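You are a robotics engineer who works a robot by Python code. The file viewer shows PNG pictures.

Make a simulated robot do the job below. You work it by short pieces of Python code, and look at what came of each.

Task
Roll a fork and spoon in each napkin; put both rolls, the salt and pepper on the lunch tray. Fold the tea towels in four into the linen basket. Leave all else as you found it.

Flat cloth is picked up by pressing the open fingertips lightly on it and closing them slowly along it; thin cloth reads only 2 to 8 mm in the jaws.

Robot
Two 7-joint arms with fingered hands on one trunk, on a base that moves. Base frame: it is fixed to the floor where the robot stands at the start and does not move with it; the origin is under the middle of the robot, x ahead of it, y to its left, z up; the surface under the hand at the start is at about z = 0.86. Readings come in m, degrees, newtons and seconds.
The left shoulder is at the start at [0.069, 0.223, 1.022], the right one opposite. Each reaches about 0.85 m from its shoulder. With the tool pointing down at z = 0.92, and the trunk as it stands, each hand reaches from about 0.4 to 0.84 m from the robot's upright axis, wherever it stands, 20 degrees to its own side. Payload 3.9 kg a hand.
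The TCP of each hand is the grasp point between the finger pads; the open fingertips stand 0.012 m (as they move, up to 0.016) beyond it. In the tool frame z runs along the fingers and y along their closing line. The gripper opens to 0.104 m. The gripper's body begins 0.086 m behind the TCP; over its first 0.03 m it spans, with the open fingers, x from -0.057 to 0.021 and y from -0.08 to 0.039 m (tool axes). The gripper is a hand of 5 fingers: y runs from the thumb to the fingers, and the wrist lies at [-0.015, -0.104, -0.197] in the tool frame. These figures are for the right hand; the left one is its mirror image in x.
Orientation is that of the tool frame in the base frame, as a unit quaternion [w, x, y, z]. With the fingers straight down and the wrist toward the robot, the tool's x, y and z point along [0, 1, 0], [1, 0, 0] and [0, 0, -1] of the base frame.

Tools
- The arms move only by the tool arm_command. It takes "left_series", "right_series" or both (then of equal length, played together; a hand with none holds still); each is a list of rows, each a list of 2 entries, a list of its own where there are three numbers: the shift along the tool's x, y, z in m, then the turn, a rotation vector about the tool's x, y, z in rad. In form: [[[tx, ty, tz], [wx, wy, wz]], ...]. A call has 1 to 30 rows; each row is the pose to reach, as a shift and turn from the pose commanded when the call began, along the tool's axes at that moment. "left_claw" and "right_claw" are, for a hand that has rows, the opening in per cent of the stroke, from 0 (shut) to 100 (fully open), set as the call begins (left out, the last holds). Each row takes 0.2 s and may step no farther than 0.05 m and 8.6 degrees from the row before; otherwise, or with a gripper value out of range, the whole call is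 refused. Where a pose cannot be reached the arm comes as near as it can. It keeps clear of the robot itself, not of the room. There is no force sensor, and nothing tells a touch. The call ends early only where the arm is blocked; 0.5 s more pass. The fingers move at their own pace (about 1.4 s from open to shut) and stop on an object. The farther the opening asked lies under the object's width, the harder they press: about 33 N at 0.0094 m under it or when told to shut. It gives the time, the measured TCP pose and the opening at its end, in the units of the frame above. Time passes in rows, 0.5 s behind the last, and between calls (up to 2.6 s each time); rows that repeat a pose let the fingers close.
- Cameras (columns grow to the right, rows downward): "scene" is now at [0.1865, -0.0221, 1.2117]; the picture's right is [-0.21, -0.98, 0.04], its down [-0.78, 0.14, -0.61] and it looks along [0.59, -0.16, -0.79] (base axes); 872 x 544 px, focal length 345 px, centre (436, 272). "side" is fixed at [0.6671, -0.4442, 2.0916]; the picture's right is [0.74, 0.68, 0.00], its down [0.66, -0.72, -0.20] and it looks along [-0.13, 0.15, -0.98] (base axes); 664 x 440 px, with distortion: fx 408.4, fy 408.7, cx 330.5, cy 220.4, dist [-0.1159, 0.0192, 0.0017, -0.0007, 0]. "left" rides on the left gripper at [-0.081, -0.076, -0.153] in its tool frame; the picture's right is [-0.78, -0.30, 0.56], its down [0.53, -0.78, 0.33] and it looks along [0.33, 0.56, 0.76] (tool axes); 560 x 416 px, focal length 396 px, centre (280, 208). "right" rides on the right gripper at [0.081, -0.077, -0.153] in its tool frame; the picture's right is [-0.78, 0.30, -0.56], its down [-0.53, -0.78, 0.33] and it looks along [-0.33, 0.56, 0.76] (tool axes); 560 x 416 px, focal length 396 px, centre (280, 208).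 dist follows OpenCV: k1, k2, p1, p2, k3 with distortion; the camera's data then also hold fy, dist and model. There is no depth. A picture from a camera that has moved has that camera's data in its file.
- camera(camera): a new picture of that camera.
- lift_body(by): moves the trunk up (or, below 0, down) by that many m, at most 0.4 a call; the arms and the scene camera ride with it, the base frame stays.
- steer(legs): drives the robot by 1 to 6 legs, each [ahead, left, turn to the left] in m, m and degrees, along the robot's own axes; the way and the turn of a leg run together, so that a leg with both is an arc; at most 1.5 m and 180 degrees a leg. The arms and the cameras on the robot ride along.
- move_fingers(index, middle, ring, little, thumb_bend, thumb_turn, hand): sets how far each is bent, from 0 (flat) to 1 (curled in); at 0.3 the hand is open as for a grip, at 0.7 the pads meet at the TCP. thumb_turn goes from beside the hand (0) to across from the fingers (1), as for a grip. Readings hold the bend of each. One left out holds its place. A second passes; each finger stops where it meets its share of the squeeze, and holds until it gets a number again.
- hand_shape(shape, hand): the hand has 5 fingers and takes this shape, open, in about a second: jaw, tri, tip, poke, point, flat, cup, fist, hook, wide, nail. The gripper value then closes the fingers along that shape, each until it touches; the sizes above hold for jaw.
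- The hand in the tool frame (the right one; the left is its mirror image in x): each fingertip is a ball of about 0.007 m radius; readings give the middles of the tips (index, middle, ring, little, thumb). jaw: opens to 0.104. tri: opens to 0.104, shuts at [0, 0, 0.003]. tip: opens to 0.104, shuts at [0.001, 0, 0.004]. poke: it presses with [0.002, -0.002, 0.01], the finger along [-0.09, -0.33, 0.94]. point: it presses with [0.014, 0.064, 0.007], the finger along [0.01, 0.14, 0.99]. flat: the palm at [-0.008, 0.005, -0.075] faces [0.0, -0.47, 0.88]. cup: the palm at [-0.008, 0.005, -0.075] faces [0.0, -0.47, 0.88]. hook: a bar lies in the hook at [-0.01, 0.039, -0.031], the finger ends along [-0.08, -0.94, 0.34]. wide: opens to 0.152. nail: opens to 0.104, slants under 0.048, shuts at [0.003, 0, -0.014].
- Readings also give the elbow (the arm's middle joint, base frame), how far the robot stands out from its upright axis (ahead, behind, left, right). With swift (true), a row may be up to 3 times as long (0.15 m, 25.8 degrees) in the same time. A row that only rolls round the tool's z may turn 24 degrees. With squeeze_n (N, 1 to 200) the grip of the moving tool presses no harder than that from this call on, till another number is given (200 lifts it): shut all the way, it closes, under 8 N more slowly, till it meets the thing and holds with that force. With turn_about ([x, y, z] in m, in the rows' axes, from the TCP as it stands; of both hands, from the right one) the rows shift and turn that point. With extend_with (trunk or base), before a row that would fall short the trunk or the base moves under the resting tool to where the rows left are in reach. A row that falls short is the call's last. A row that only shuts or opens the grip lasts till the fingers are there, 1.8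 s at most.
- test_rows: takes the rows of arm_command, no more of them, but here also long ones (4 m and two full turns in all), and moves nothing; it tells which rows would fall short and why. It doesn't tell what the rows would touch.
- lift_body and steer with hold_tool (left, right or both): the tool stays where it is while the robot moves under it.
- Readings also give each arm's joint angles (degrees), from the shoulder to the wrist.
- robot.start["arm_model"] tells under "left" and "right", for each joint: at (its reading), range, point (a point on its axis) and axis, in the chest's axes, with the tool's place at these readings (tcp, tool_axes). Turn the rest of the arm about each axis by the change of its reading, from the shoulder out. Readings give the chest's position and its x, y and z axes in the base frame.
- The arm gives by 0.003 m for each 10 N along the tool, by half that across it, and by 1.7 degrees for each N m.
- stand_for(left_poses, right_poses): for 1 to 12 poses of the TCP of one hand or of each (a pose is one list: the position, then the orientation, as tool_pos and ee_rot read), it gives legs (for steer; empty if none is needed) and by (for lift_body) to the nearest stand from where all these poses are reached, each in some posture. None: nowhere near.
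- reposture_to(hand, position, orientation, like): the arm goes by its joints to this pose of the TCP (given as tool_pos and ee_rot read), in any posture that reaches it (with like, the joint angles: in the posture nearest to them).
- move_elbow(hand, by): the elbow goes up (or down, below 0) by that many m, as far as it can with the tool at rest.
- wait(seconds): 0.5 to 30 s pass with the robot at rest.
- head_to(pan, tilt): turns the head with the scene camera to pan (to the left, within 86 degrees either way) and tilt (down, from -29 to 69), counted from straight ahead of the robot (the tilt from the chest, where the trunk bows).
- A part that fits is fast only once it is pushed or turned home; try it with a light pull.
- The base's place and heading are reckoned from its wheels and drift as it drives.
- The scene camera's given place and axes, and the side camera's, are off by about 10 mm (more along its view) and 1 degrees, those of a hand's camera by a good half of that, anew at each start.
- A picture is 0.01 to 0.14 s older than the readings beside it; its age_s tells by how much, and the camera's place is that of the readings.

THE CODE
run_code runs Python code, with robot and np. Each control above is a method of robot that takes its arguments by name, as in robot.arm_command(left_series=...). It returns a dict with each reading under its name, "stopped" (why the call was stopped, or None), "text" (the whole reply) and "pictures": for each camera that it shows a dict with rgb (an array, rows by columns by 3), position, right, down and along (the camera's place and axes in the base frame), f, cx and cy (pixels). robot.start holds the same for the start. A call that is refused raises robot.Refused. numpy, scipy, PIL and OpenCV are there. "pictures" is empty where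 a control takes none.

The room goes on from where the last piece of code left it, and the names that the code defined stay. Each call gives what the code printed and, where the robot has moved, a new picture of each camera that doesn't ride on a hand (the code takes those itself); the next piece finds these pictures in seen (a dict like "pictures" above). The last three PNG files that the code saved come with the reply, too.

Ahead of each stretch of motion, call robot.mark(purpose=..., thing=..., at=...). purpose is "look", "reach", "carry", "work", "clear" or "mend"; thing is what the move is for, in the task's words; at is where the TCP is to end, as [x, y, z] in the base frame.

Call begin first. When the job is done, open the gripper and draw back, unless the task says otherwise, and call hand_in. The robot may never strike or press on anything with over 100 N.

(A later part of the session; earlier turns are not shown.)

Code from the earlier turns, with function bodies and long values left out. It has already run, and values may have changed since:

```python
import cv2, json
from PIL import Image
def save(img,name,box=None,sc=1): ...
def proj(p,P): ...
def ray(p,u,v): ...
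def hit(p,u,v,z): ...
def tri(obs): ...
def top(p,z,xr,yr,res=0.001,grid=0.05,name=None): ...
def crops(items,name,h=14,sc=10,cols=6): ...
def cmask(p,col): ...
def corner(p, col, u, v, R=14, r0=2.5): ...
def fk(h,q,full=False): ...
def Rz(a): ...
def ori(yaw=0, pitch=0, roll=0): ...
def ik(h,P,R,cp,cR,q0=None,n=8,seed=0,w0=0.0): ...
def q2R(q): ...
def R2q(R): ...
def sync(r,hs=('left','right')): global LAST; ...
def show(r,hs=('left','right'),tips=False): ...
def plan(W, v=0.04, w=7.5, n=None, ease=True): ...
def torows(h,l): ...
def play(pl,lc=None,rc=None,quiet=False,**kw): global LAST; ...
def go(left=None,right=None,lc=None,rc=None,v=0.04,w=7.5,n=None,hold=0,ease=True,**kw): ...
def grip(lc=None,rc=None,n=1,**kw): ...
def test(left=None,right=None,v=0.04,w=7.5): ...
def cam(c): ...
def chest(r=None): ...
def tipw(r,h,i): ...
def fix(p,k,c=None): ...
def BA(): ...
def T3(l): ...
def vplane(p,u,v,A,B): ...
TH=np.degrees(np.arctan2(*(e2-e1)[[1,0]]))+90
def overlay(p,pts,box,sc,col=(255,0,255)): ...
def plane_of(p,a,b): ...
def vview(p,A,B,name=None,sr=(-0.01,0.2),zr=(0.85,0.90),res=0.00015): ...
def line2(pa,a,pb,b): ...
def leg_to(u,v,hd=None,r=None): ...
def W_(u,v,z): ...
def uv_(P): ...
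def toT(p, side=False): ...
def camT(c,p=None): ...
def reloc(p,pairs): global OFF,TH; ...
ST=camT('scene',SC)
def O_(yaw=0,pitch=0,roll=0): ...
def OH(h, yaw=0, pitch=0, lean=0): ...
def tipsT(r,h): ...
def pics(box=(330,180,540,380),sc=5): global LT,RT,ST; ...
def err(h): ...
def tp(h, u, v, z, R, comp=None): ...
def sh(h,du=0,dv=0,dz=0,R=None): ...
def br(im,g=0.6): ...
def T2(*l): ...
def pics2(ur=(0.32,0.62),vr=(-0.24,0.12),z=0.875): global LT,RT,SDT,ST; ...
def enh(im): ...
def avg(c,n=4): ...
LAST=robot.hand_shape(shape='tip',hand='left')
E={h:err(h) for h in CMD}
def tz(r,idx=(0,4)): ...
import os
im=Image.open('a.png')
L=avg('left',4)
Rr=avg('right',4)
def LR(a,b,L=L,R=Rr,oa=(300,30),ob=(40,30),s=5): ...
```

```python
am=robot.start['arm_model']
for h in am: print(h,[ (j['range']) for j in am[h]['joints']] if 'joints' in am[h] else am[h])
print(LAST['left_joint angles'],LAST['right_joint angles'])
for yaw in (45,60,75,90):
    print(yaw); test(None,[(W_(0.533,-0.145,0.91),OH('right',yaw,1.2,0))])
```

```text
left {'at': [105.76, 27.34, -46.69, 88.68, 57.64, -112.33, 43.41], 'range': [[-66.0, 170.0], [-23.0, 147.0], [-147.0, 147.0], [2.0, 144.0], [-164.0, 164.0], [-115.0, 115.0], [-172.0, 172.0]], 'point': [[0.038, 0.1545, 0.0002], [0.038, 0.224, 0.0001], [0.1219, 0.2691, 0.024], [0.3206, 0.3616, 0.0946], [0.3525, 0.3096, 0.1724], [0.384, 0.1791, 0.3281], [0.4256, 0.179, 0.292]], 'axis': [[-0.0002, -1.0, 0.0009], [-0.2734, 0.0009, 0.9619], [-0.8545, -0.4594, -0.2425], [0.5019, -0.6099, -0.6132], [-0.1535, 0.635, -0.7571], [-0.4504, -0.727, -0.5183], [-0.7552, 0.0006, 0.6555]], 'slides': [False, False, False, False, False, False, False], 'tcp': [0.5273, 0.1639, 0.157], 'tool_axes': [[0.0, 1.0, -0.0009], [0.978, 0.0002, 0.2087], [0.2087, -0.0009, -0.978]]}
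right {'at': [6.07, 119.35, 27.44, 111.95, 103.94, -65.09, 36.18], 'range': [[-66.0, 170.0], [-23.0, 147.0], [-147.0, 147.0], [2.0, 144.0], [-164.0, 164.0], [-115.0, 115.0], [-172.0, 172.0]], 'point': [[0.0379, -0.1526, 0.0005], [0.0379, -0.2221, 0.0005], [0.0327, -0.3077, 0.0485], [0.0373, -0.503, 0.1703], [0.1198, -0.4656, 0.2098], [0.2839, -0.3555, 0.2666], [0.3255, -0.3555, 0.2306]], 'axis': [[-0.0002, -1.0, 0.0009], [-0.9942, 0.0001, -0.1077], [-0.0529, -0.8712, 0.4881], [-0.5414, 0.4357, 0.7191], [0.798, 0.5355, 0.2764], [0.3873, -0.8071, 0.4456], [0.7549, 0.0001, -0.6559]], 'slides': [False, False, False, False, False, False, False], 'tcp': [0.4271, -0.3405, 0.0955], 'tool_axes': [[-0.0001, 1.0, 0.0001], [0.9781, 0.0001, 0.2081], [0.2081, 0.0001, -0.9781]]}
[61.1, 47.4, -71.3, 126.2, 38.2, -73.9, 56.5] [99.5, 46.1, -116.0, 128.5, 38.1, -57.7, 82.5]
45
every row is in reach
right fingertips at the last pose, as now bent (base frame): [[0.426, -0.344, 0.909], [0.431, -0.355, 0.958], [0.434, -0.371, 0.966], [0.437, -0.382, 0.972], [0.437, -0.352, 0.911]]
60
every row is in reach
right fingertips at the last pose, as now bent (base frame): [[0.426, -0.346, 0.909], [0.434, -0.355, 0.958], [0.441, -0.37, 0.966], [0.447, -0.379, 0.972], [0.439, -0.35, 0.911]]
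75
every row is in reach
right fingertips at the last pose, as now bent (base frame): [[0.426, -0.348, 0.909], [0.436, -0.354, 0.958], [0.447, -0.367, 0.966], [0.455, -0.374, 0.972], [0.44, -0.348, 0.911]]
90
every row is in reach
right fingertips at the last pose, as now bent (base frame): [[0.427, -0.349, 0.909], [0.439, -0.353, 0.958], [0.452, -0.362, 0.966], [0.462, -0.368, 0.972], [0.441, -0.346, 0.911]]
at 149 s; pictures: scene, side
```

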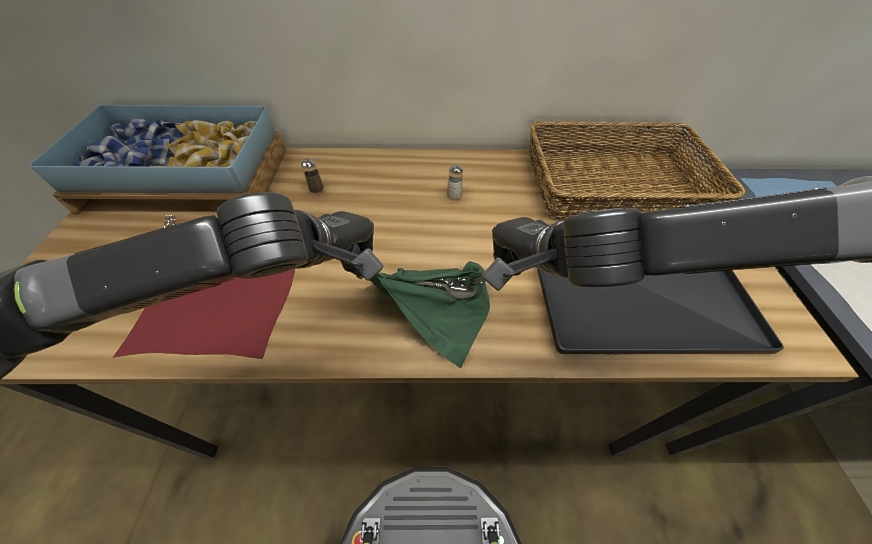

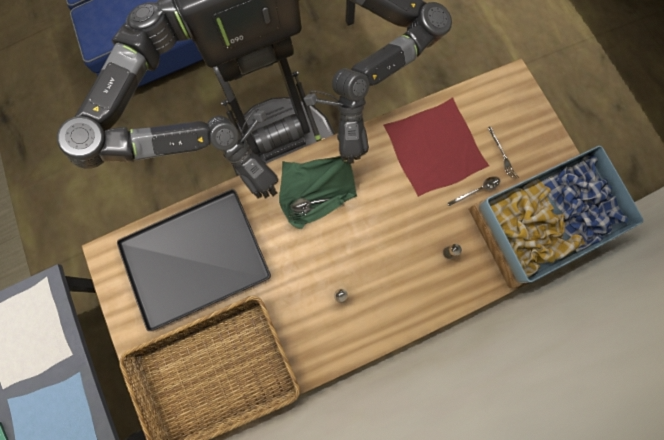

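```python
robot.mark(purpose='mend',thing='green napkin',at=W_(0.347,0.068,0.874).tolist())
Lw=[(W_(0.385,0.060,0.955),OH('left',22,4,0)),(W_(0.356,0.066,0.910),OH('left',24,2,0)),(W_(0.345,0.070,0.875),OH('left',25,1,0))]
Rw=[(W_(0.46,-0.165,0.975),OH('right',42,3,0)),(W_(0.505,-0.152,0.948),OH('right',64,2,0)),(W_(0.531,-0.143,0.92),OH('right',80,1.2,0))]
test(Lw,Rw)
r=go(Lw,Rw,rc=45,v=0.025)
pics2((0.28,0.62),(-0.24,0.12),0.866)
print(tipsT(LAST,'left'));print(tipsT(LAST,'right'))
```

```text
every row is in reach
left fingertips at the last pose, as now bent (base frame): [[0.346, -0.076, 0.874], [0.349, -0.063, 0.935], [0.36, -0.051, 0.942], [0.367, -0.041, 0.948], [0.341, -0.065, 0.873]]
right fingertips at the last pose, as now bent (base frame): [[0.426, -0.346, 0.919], [0.436, -0.351, 0.968], [0.448, -0.363, 0.976], [0.456, -0.37, 0.982], [0.439, -0.345, 0.921]]
t 151.8 stopped None
  left pos [0.3441, -0.0703, 0.8744] err mm [-1.4  1.8 -0.6] rot err 0.3 w 0.0 bend [0.69, 1.0, 1.0, 1.0, 0.7, 1.0] q [45.0, 53.7, -80.0, 129.9, 20.8, -63.3, 59.0] elb [0.3075, 0.3212, 1.1067]
  right pos [0.4306, -0.3409, 0.9209] err mm [-2.   0.2  0.9] rot err 0.1 w 0.046 bend [0.52, 0.93, 0.95, 0.96, 0.53, 1.0] q [82.5, 30.9, -102.4, 72.1, 120.8, -45.1, -55.1] elb [0.1052, -0.5159, 1.2067]
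[[0.34563162 0.0679869  0.8698635 ]
 [0.33706217 0.07471626 0.8700879 ]]
[[ 0.53427637 -0.11427027  0.9174782 ]
 [ 0.52338883 -0.17450368  0.91718272]]
at 152 s; pictures: scene, side, a.png, b.png
```

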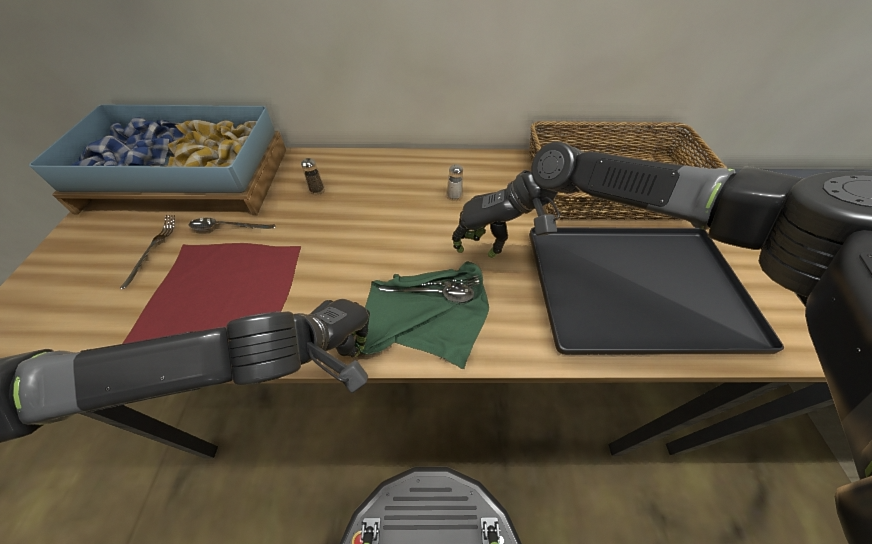

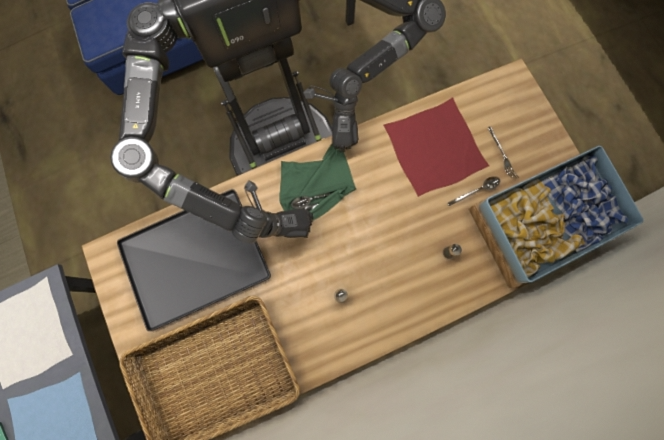

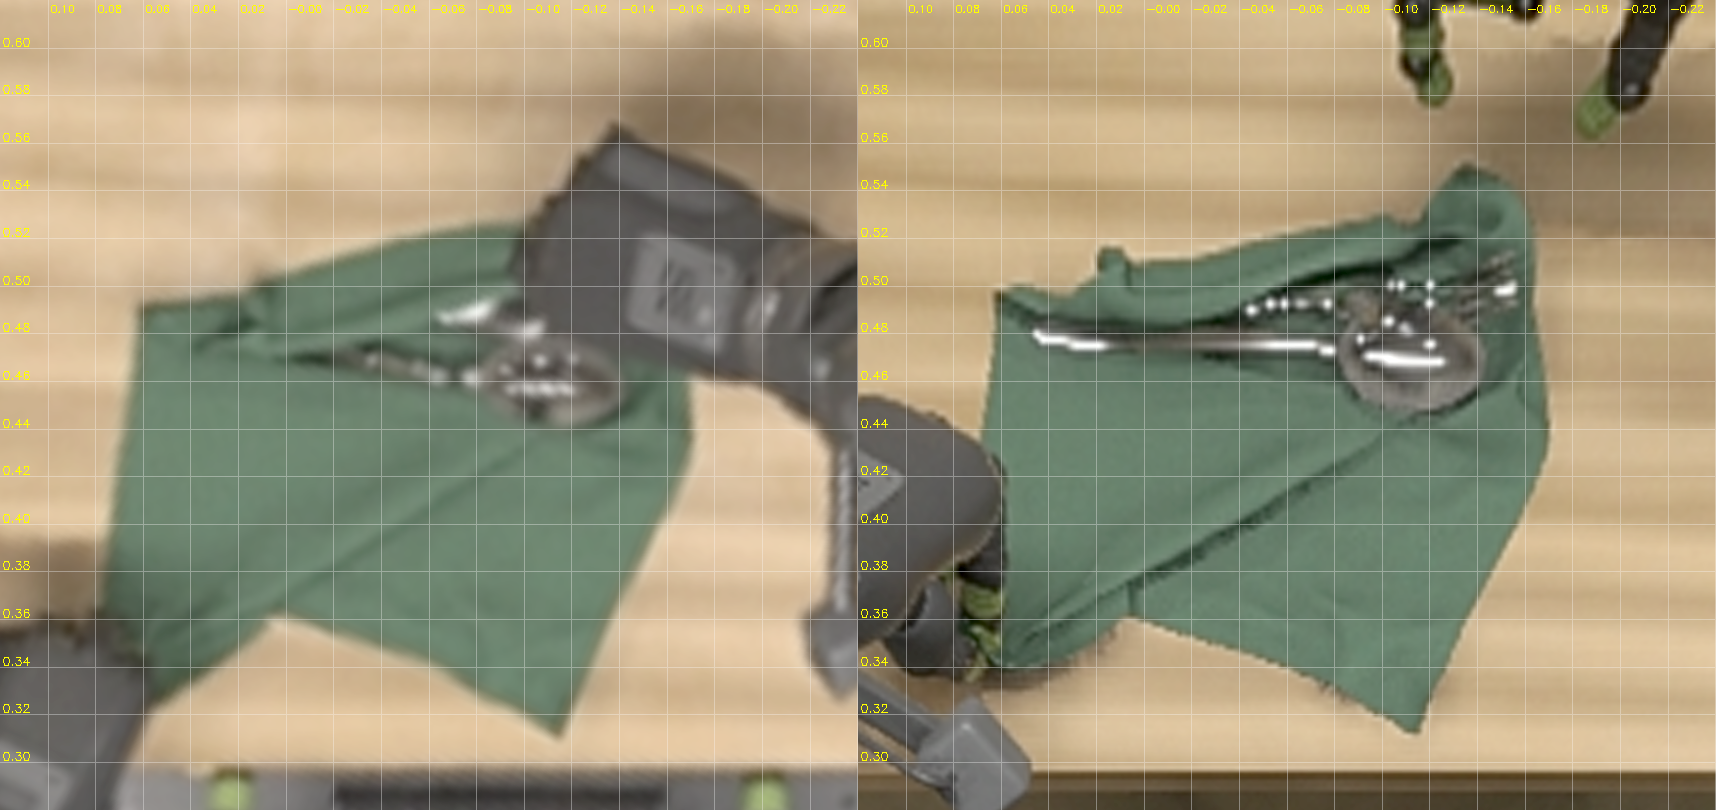

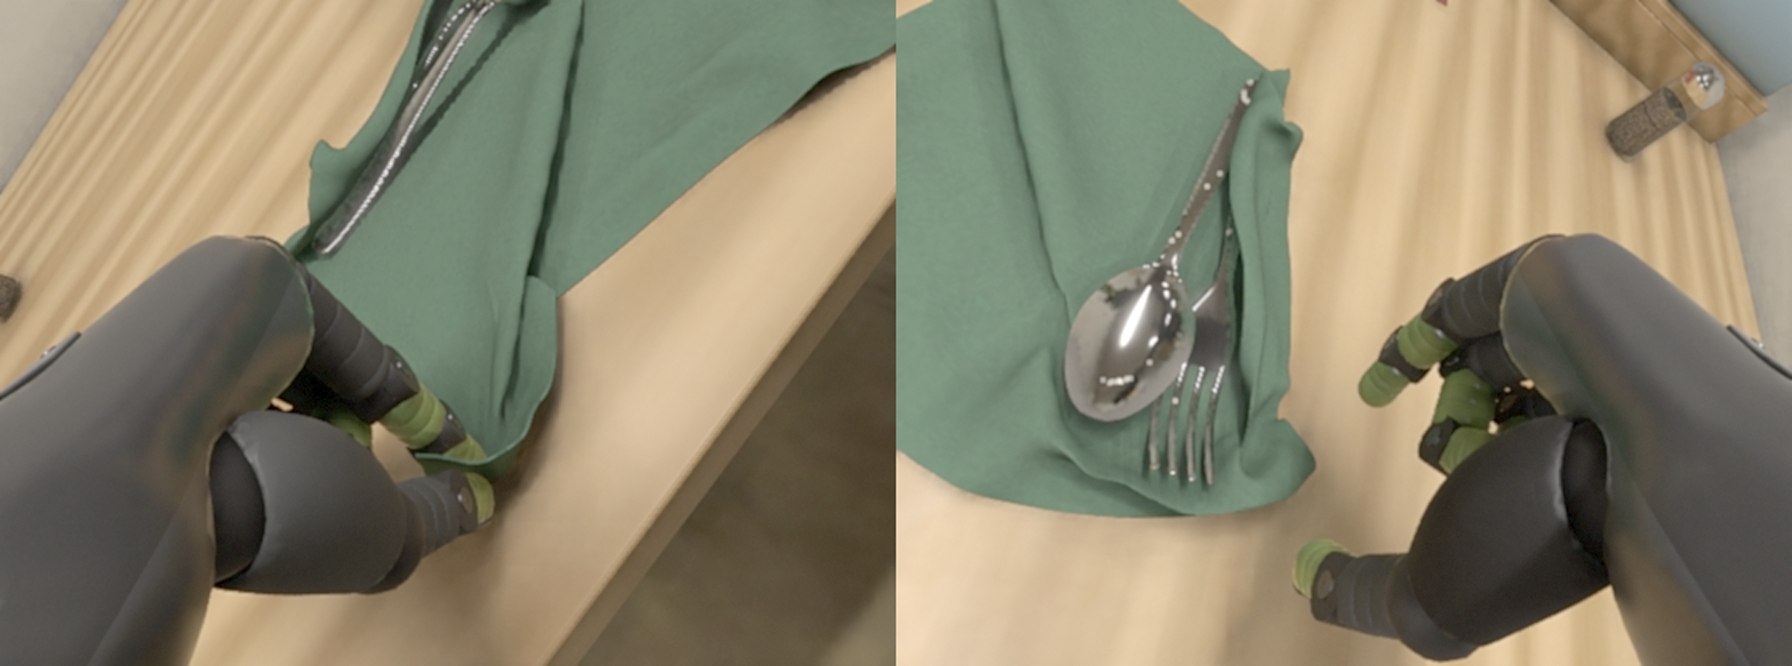

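```python
L=avg('left',4);Rr=avg('right',4);S=avg('scene',4)
a=cv2.resize(br(L['rgb'],.6)[40:180,160:280],None,fx=7,fy=7,interpolation=cv2.INTER_CUBIC)
b=cv2.resize(br(Rr['rgb'],.6)[20:160,170:290],None,fx=7,fy=7,interpolation=cv2.INTER_CUBIC)
Image.fromarray(np.hstack([a,b])).save('a.png')
save(br(Rr['rgb'],.6),'b.png',box=(150,190,330,370),sc=6)
save(br(S['rgb'],.6),'c.png',box=(360,250,500,320),sc=10)
print('nub');T2((L,322/1.6,143/1.6),(Rr,(1298-896)/1.6,128/1.6))
```

```text
nub
[0.497  0.0097 0.8857] [[-1.3, -0.2], [-1.0, 0.6]]
at 154 s; pictures: a.png, b.png, c.png
```

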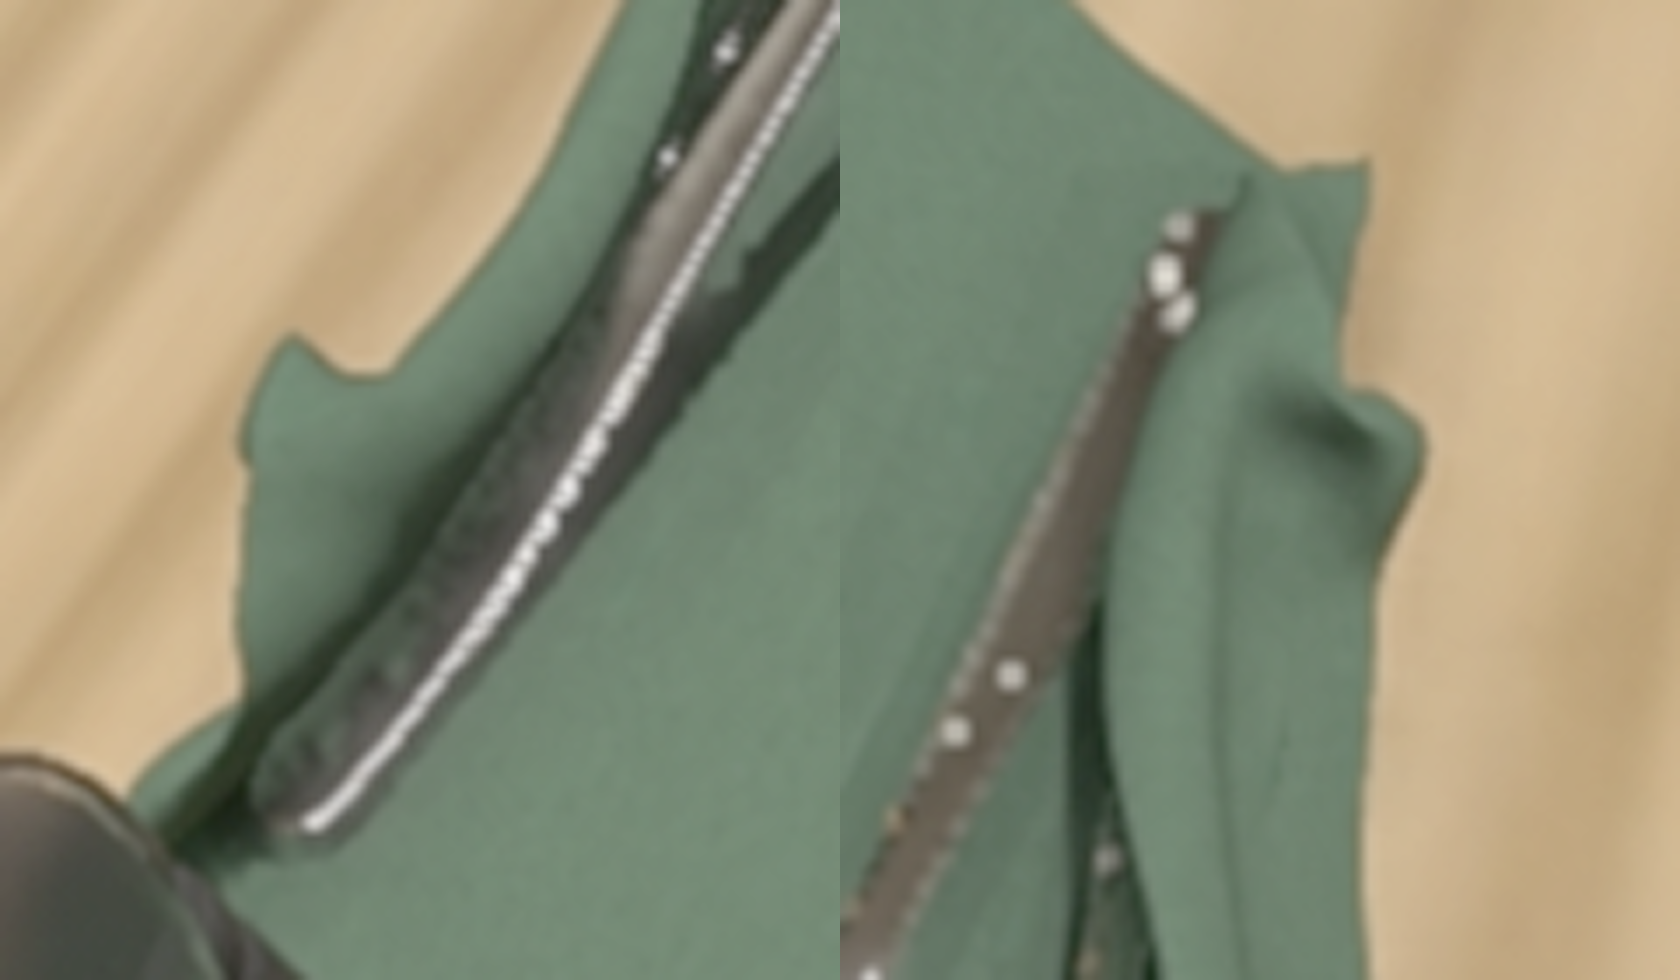

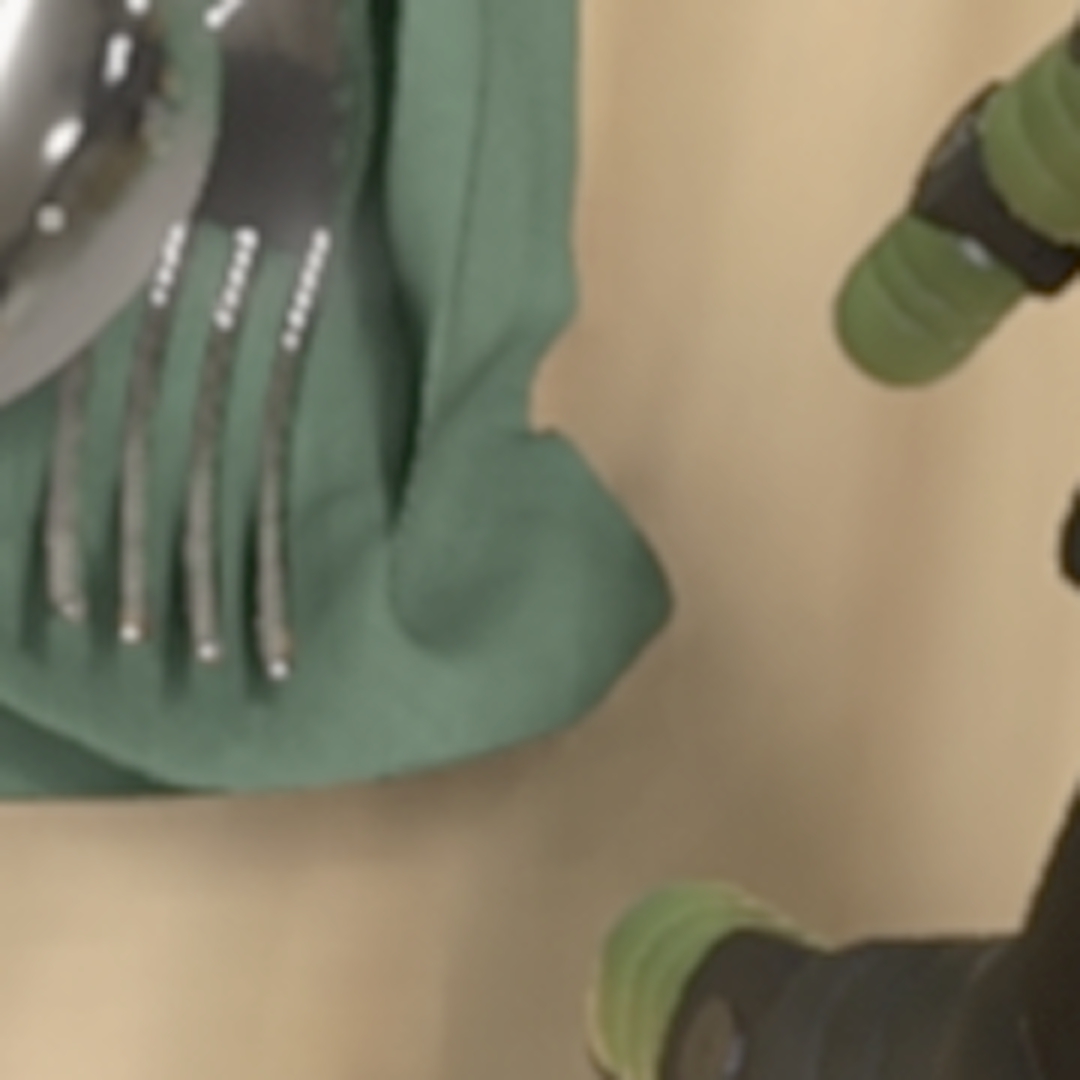

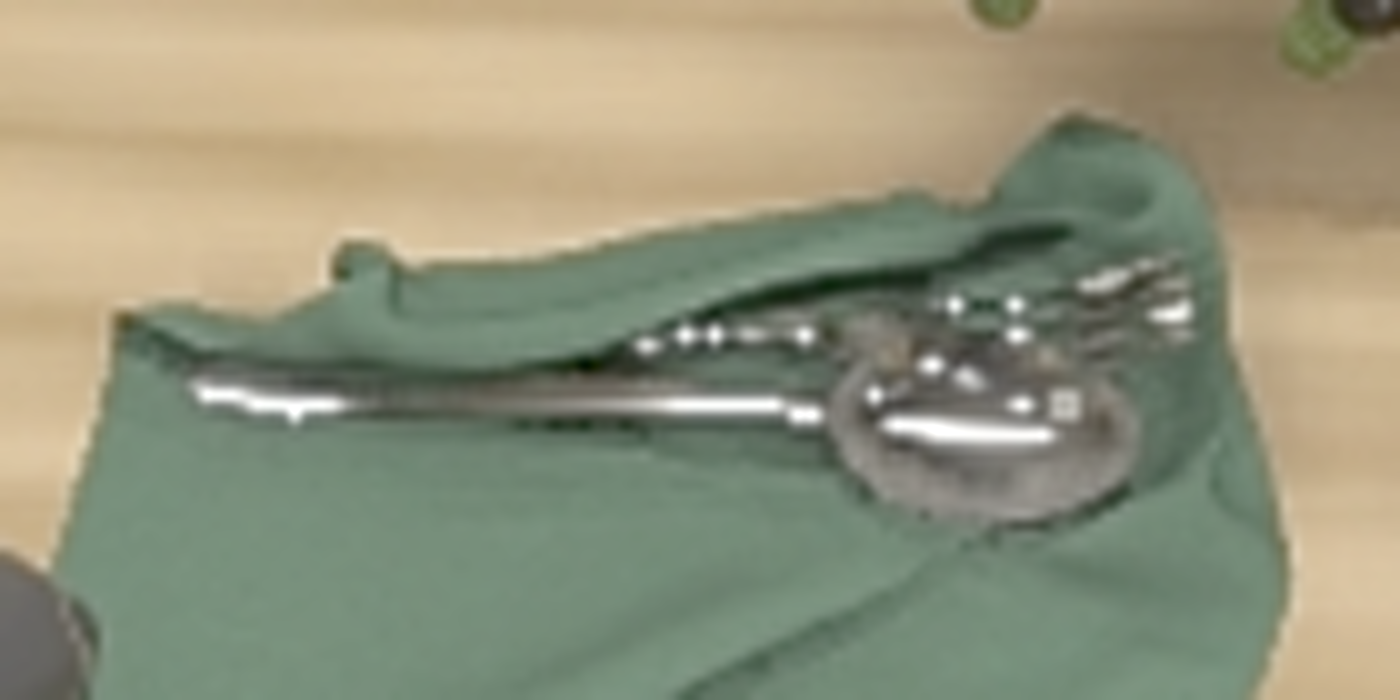

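```python
robot.mark(purpose='mend',thing='green napkin',at=W_(0.499,0.010,0.905).tolist())
r=grip(lc=32,rc=36,n=1,quiet=True)
Lw=[(W_(0.347,0.070,0.905),OH('left',28,1,0)),(W_(0.42,0.045,0.935),OH('left',55,1,0)),(W_(0.499,0.011,0.908),OH('left',82,1.2,0))]
Rw=[(W_(0.533,-0.142,0.917),OH('right',80,1.2,0)),(W_(0.534,-0.14,0.91),OH('right',80,1.2,0)),(W_(0.535,-0.138,0.90),OH('right',80,1.2,0))]
r=go(Lw,Rw,v=0.03)
pics2((0.28,0.62),(-0.24,0.12),0.866)
print(tipsT(LAST,'left'));print(tipsT(LAST,'right'))
```

```text
t 157.1 stopped None
  left pos [0.4621, -0.1875, 0.9104] err mm [-1.7 -0.6  2.4] rot err 0.1 w 0.0337 bend [0.56, 0.93, 0.95, 0.96, 0.57, 1.0] q [67.0, 32.2, -79.6, 79.0, 97.9, -54.8, -46.1] elb [0.379, 0.1898, 1.1457]
  right pos [0.4359, -0.3386, 0.9003] err mm [-2.3 -0.5  0.3] rot err 0.2 w 0.0346 bend [0.55, 0.93, 0.95, 0.96, 0.57, 1.0] q [80.2, 29.1, -103.0, 69.1, 121.7, -43.6, -57.6] elb [0.108, -0.5058, 1.1978]
[[ 0.50091329 -0.01383695  0.90723253]
 [ 0.49427553  0.0340129   0.90705346]]
[[ 0.53796624 -0.1148033   0.8972858 ]
 [ 0.52851292 -0.16523825  0.8971863 ]]
at 157 s; pictures: scene, side, a.png, b.png
```

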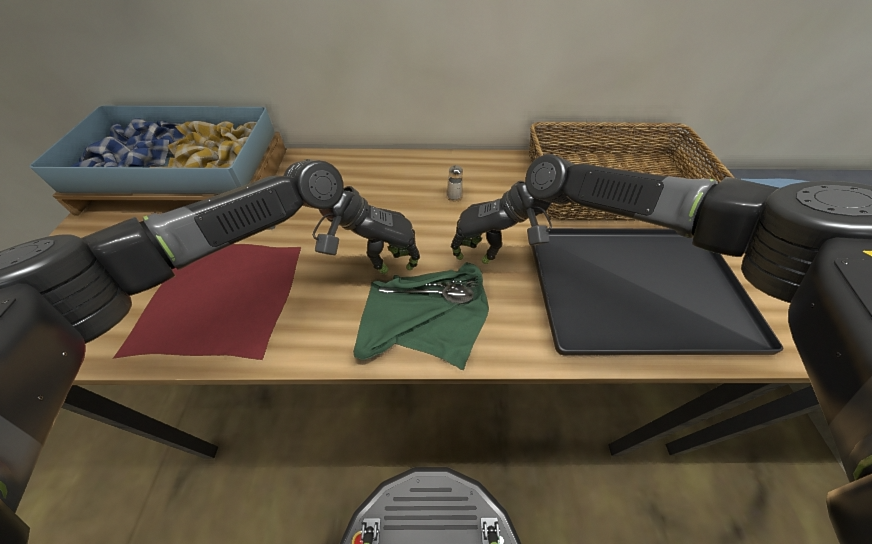

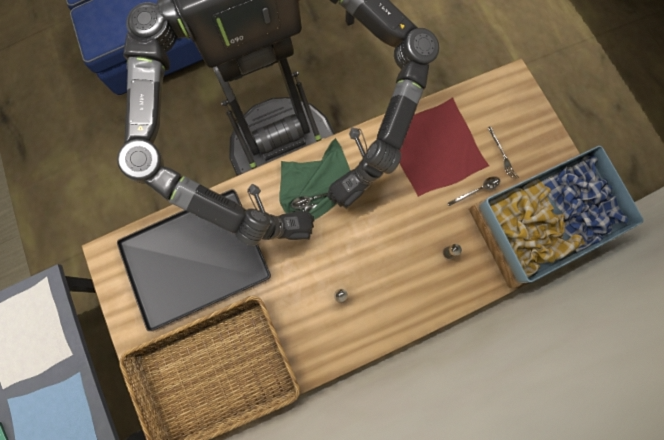

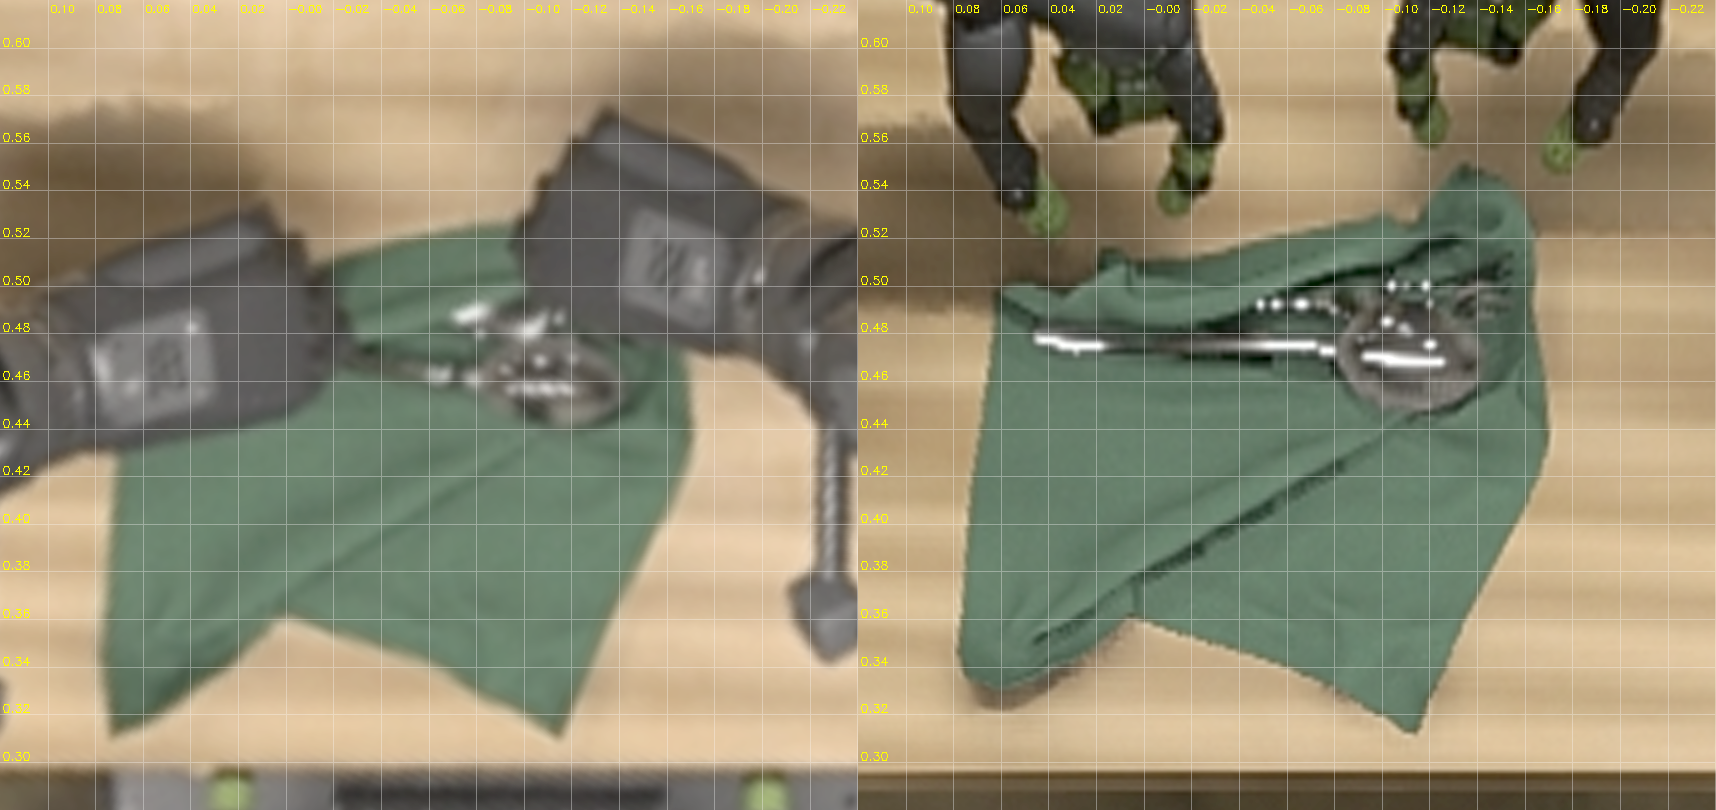

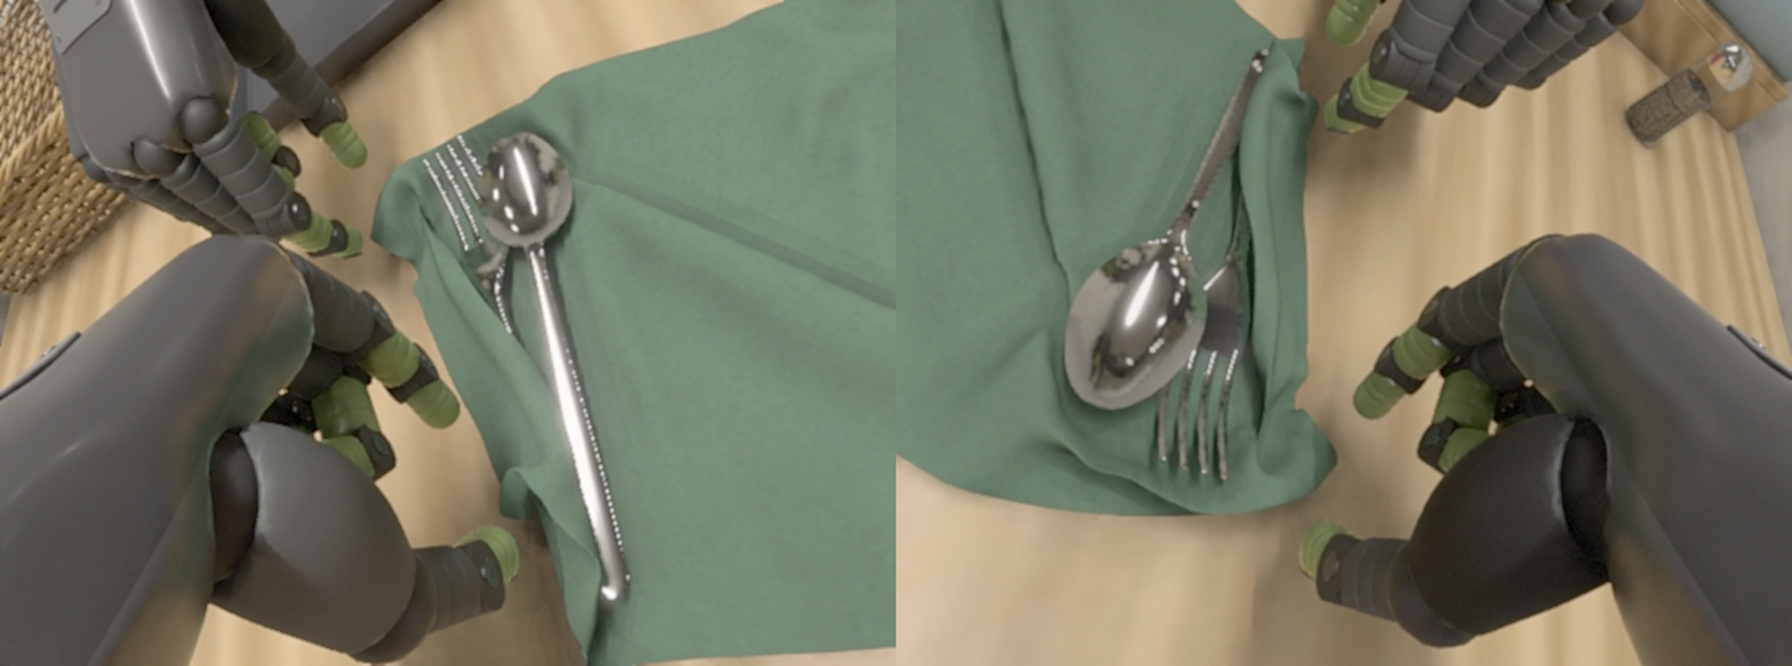

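```python
E={h:err(h) for h in('left','right')}
robot.mark(purpose='mend',thing='green napkin',at=W_(0.498,0.011,0.879).tolist())
RL=OH('left',82,1.2,0);RR=OH('right',80,1.2,0)
r=go([tp('left',0.498,0.011,0.8755,RL,E)],[tp('right',0.532,-0.139,0.8710,RR,E)],v=0.015,quiet=True)
print(tipsT(LAST,'left'));print(tipsT(LAST,'right'))
r=grip(0,0,n=1,squeeze_n=20)
print(tipsT(LAST,'left'));print(tipsT(LAST,'right'))
robot.mark(purpose='mend',thing='green napkin',at=W_(0.545,0.025,0.895).tolist())
r=go([sh('left',0.015,0.003,0.014),sh('left',0.047,0.014,0.016)],[sh('right',0.008,-0.004,0.014),sh('right',0.022,-0.014,0.020)],v=0.012)
pics2((0.28,0.62),(-0.24,0.12),0.866)
```

```text
[[ 0.50175975 -0.01163165  0.87578524]
 [ 0.49502726  0.03620523  0.87570186]]
[[ 0.53795289 -0.11578809  0.8729858 ]
 [ 0.52849957 -0.16622305  0.8728863 ]]
t 160.3 stopped None
  left pos [0.4637, -0.1858, 0.879] err mm [-0.9  0.1  2.7] rot err 0.1 w 0.0 bend [0.67, 0.93, 0.95, 0.96, 0.7, 1.0] q [63.9, 30.9, -79.4, 75.7, 97.4, -53.0, -49.5] elb [0.3715, 0.1814, 1.1278]
  right pos [0.4355, -0.3394, 0.876] err mm [-1.7 -2.2  2.3] rot err 0.2 w 0.0001 bend [0.66, 0.93, 0.95, 0.96, 0.71, 1.0] q [77.0, 28.0, -102.0, 66.4, 121.2, -42.9, -59.9] elb [0.11, -0.4985, 1.1803]
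[[0.49799278 0.00507025 0.87383934]
 [0.49742761 0.02131178 0.87670869]]
[[ 0.53366064 -0.13318711  0.87136406]
 [ 0.53097755 -0.14927571  0.87158331]]
t 162.1 stopped None
  left pos [0.5098, -0.195, 0.8954] err mm [-3.6 -3.4  3.1] rot err 0.6 w 0.0 bend [0.66, 1.0, 1.0, 1.0, 0.7, 1.0] q [67.6, 26.0, -78.2, 62.5, 103.9, -57.9, -58.4] elb [0.3795, 0.1554, 1.1376]
  right pos [0.4522, -0.3563, 0.8964] err mm [0.3 2.4 2.7] rot err 0.4 w 0.0001 bend [0.66, 1.0, 1.0, 1.0, 0.7, 1.0] q [79.1, 26.7, -101.0, 61.2, 124.8, -47.5, -63.3] elb [0.1186, -0.4977, 1.1898]
at 162 s; pictures: scene, side, a.png, b.png
```

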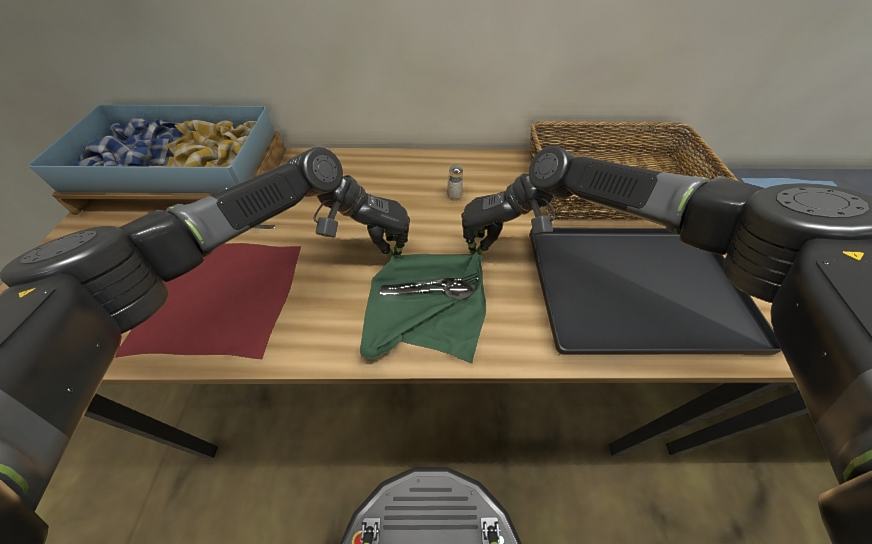

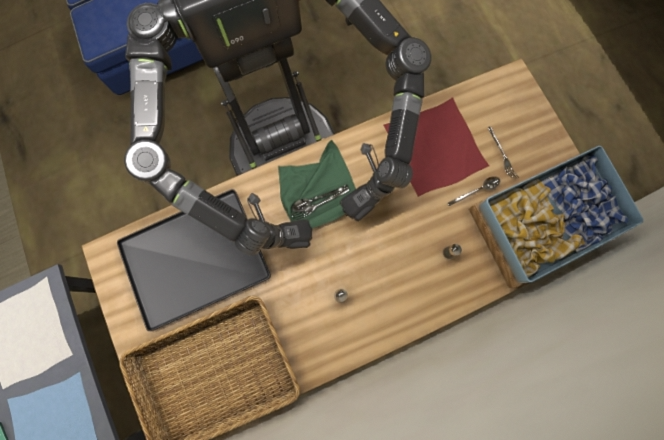

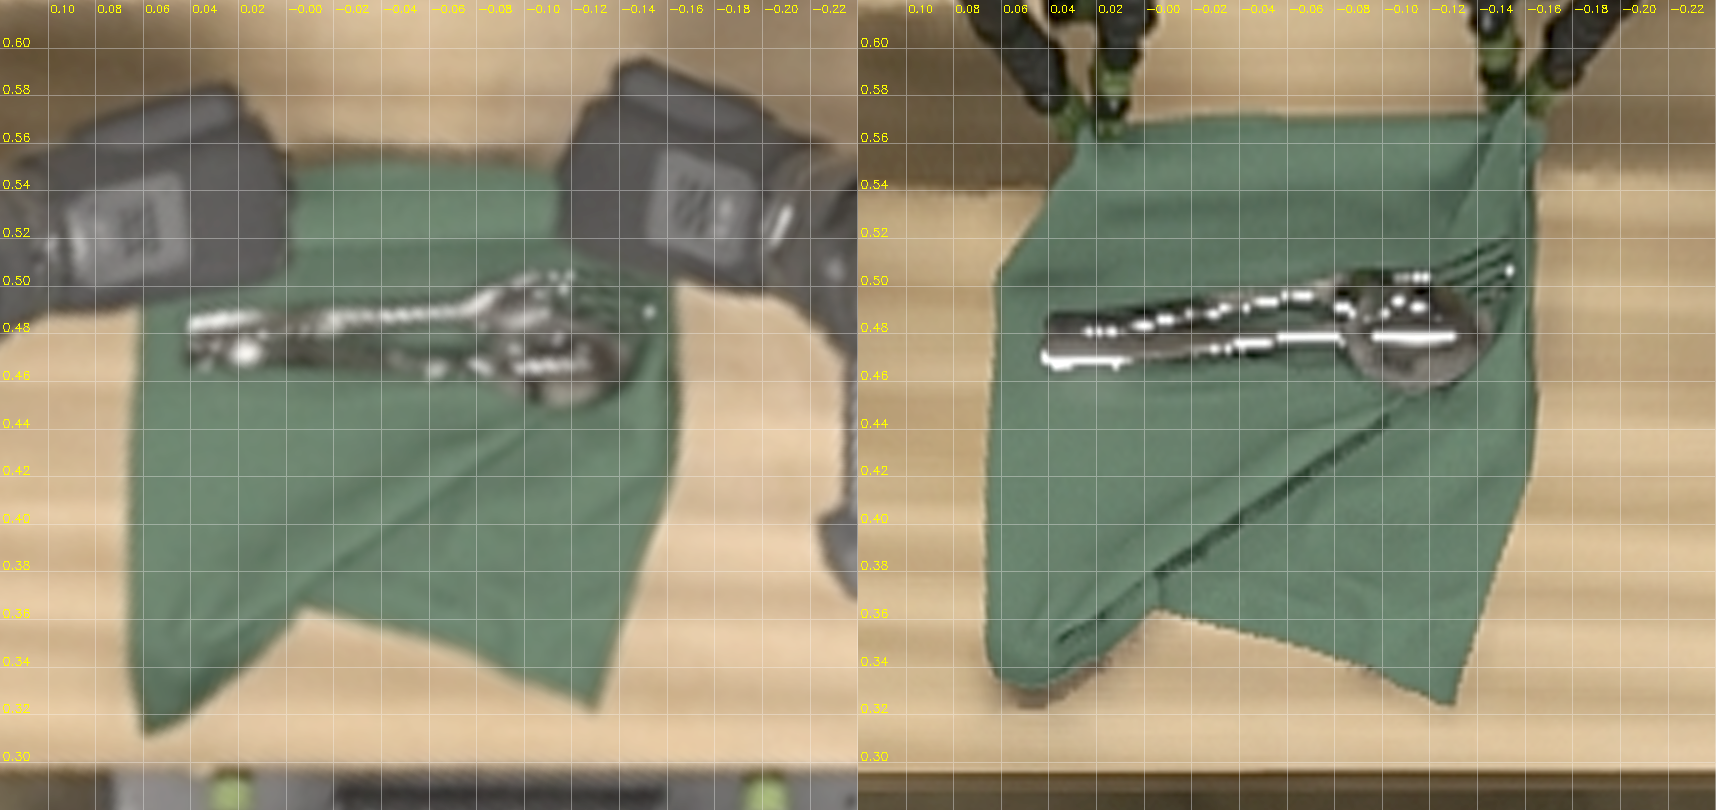

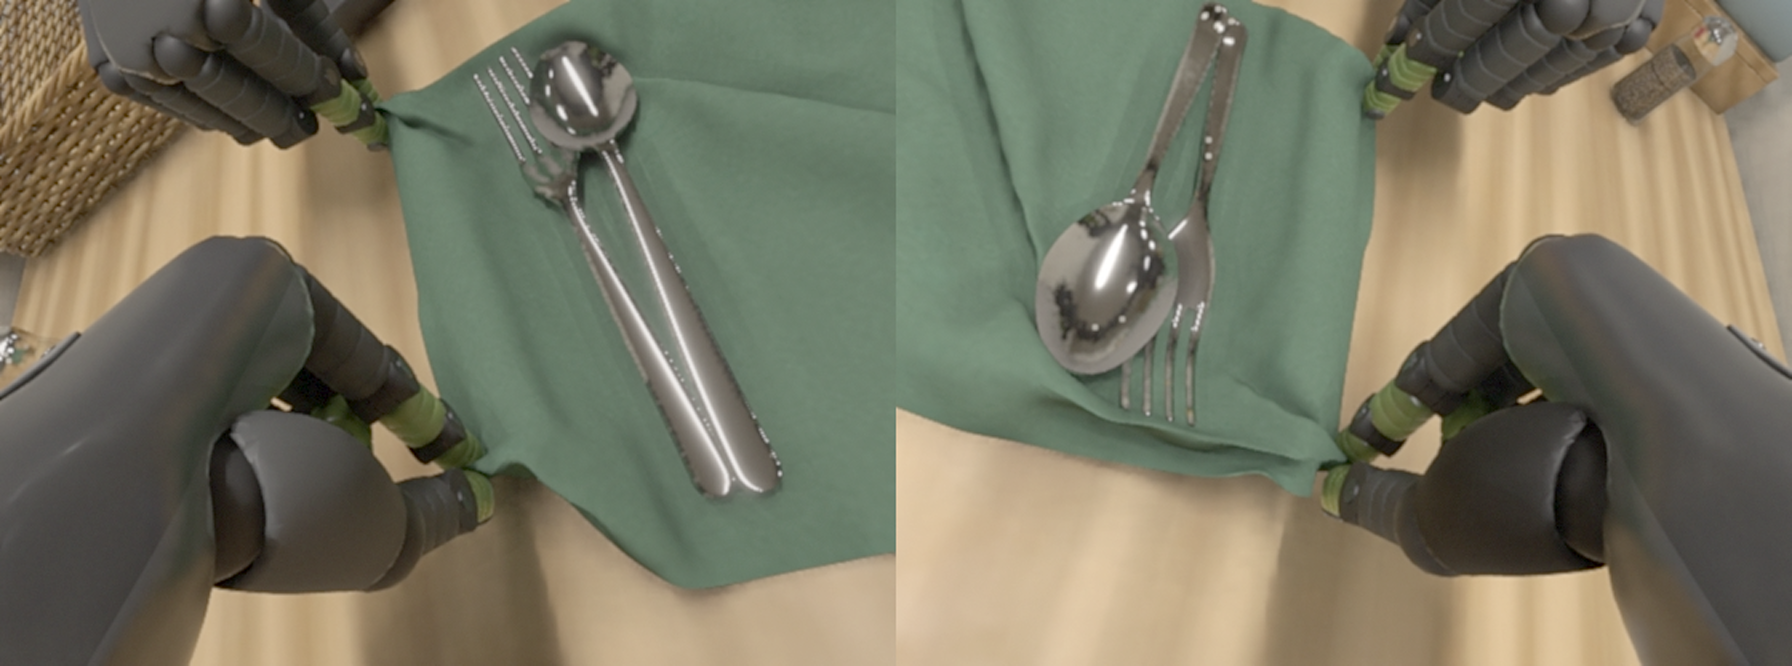

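```python
robot.mark(purpose='mend',thing='green napkin',at=W_(0.558,0.024,0.915).tolist())
RL=OH('left',82,1.2,18);RR=OH('right',80,1.2,18)
print(Rz(-TH)@RL[:,2],Rz(-TH)@RR[:,2])
r=go([(W_(0.559,0.026,0.913),RL)],[(W_(0.566,-0.155,0.913),RR)],v=0.008,w=6)
pics2((0.30,0.64),(-0.24,0.12),0.866)
print(tipsT(LAST,'left'));print(tipsT(LAST,'right'))
```

```text
[ 0.30878163  0.02328326 -0.95084793] [ 0.30778096 -0.0340454  -0.95084793]
t 163.7 stopped None
  left pos [0.5221, -0.2001, 0.9153] err mm [-2.8 -3.3  2.3] rot err 0.1 w 0.0 bend [0.66, 1.0, 1.0, 1.0, 0.7, 1.0] q [68.1, 33.2, -81.2, 79.9, 86.5, -43.3, -48.7] elb [0.3775, 0.195, 1.149]
  right pos [0.4607, -0.3651, 0.9156] err mm [0.6 0.8 2.6] rot err 0.2 w 0.0001 bend [0.66, 1.0, 1.0, 1.0, 0.7, 1.0] q [85.1, 33.1, -109.0, 79.1, 106.3, -27.5, -50.9] elb [0.0958, -0.5243, 1.2192]
[[0.55880156 0.0156234  0.91035219]
 [0.55900912 0.02823384 0.91279836]]
[[ 0.56773383 -0.14805496  0.91124528]
 [ 0.5684256  -0.16073206  0.9141093 ]]
at 164 s; pictures: scene, side, a.png, b.png
```

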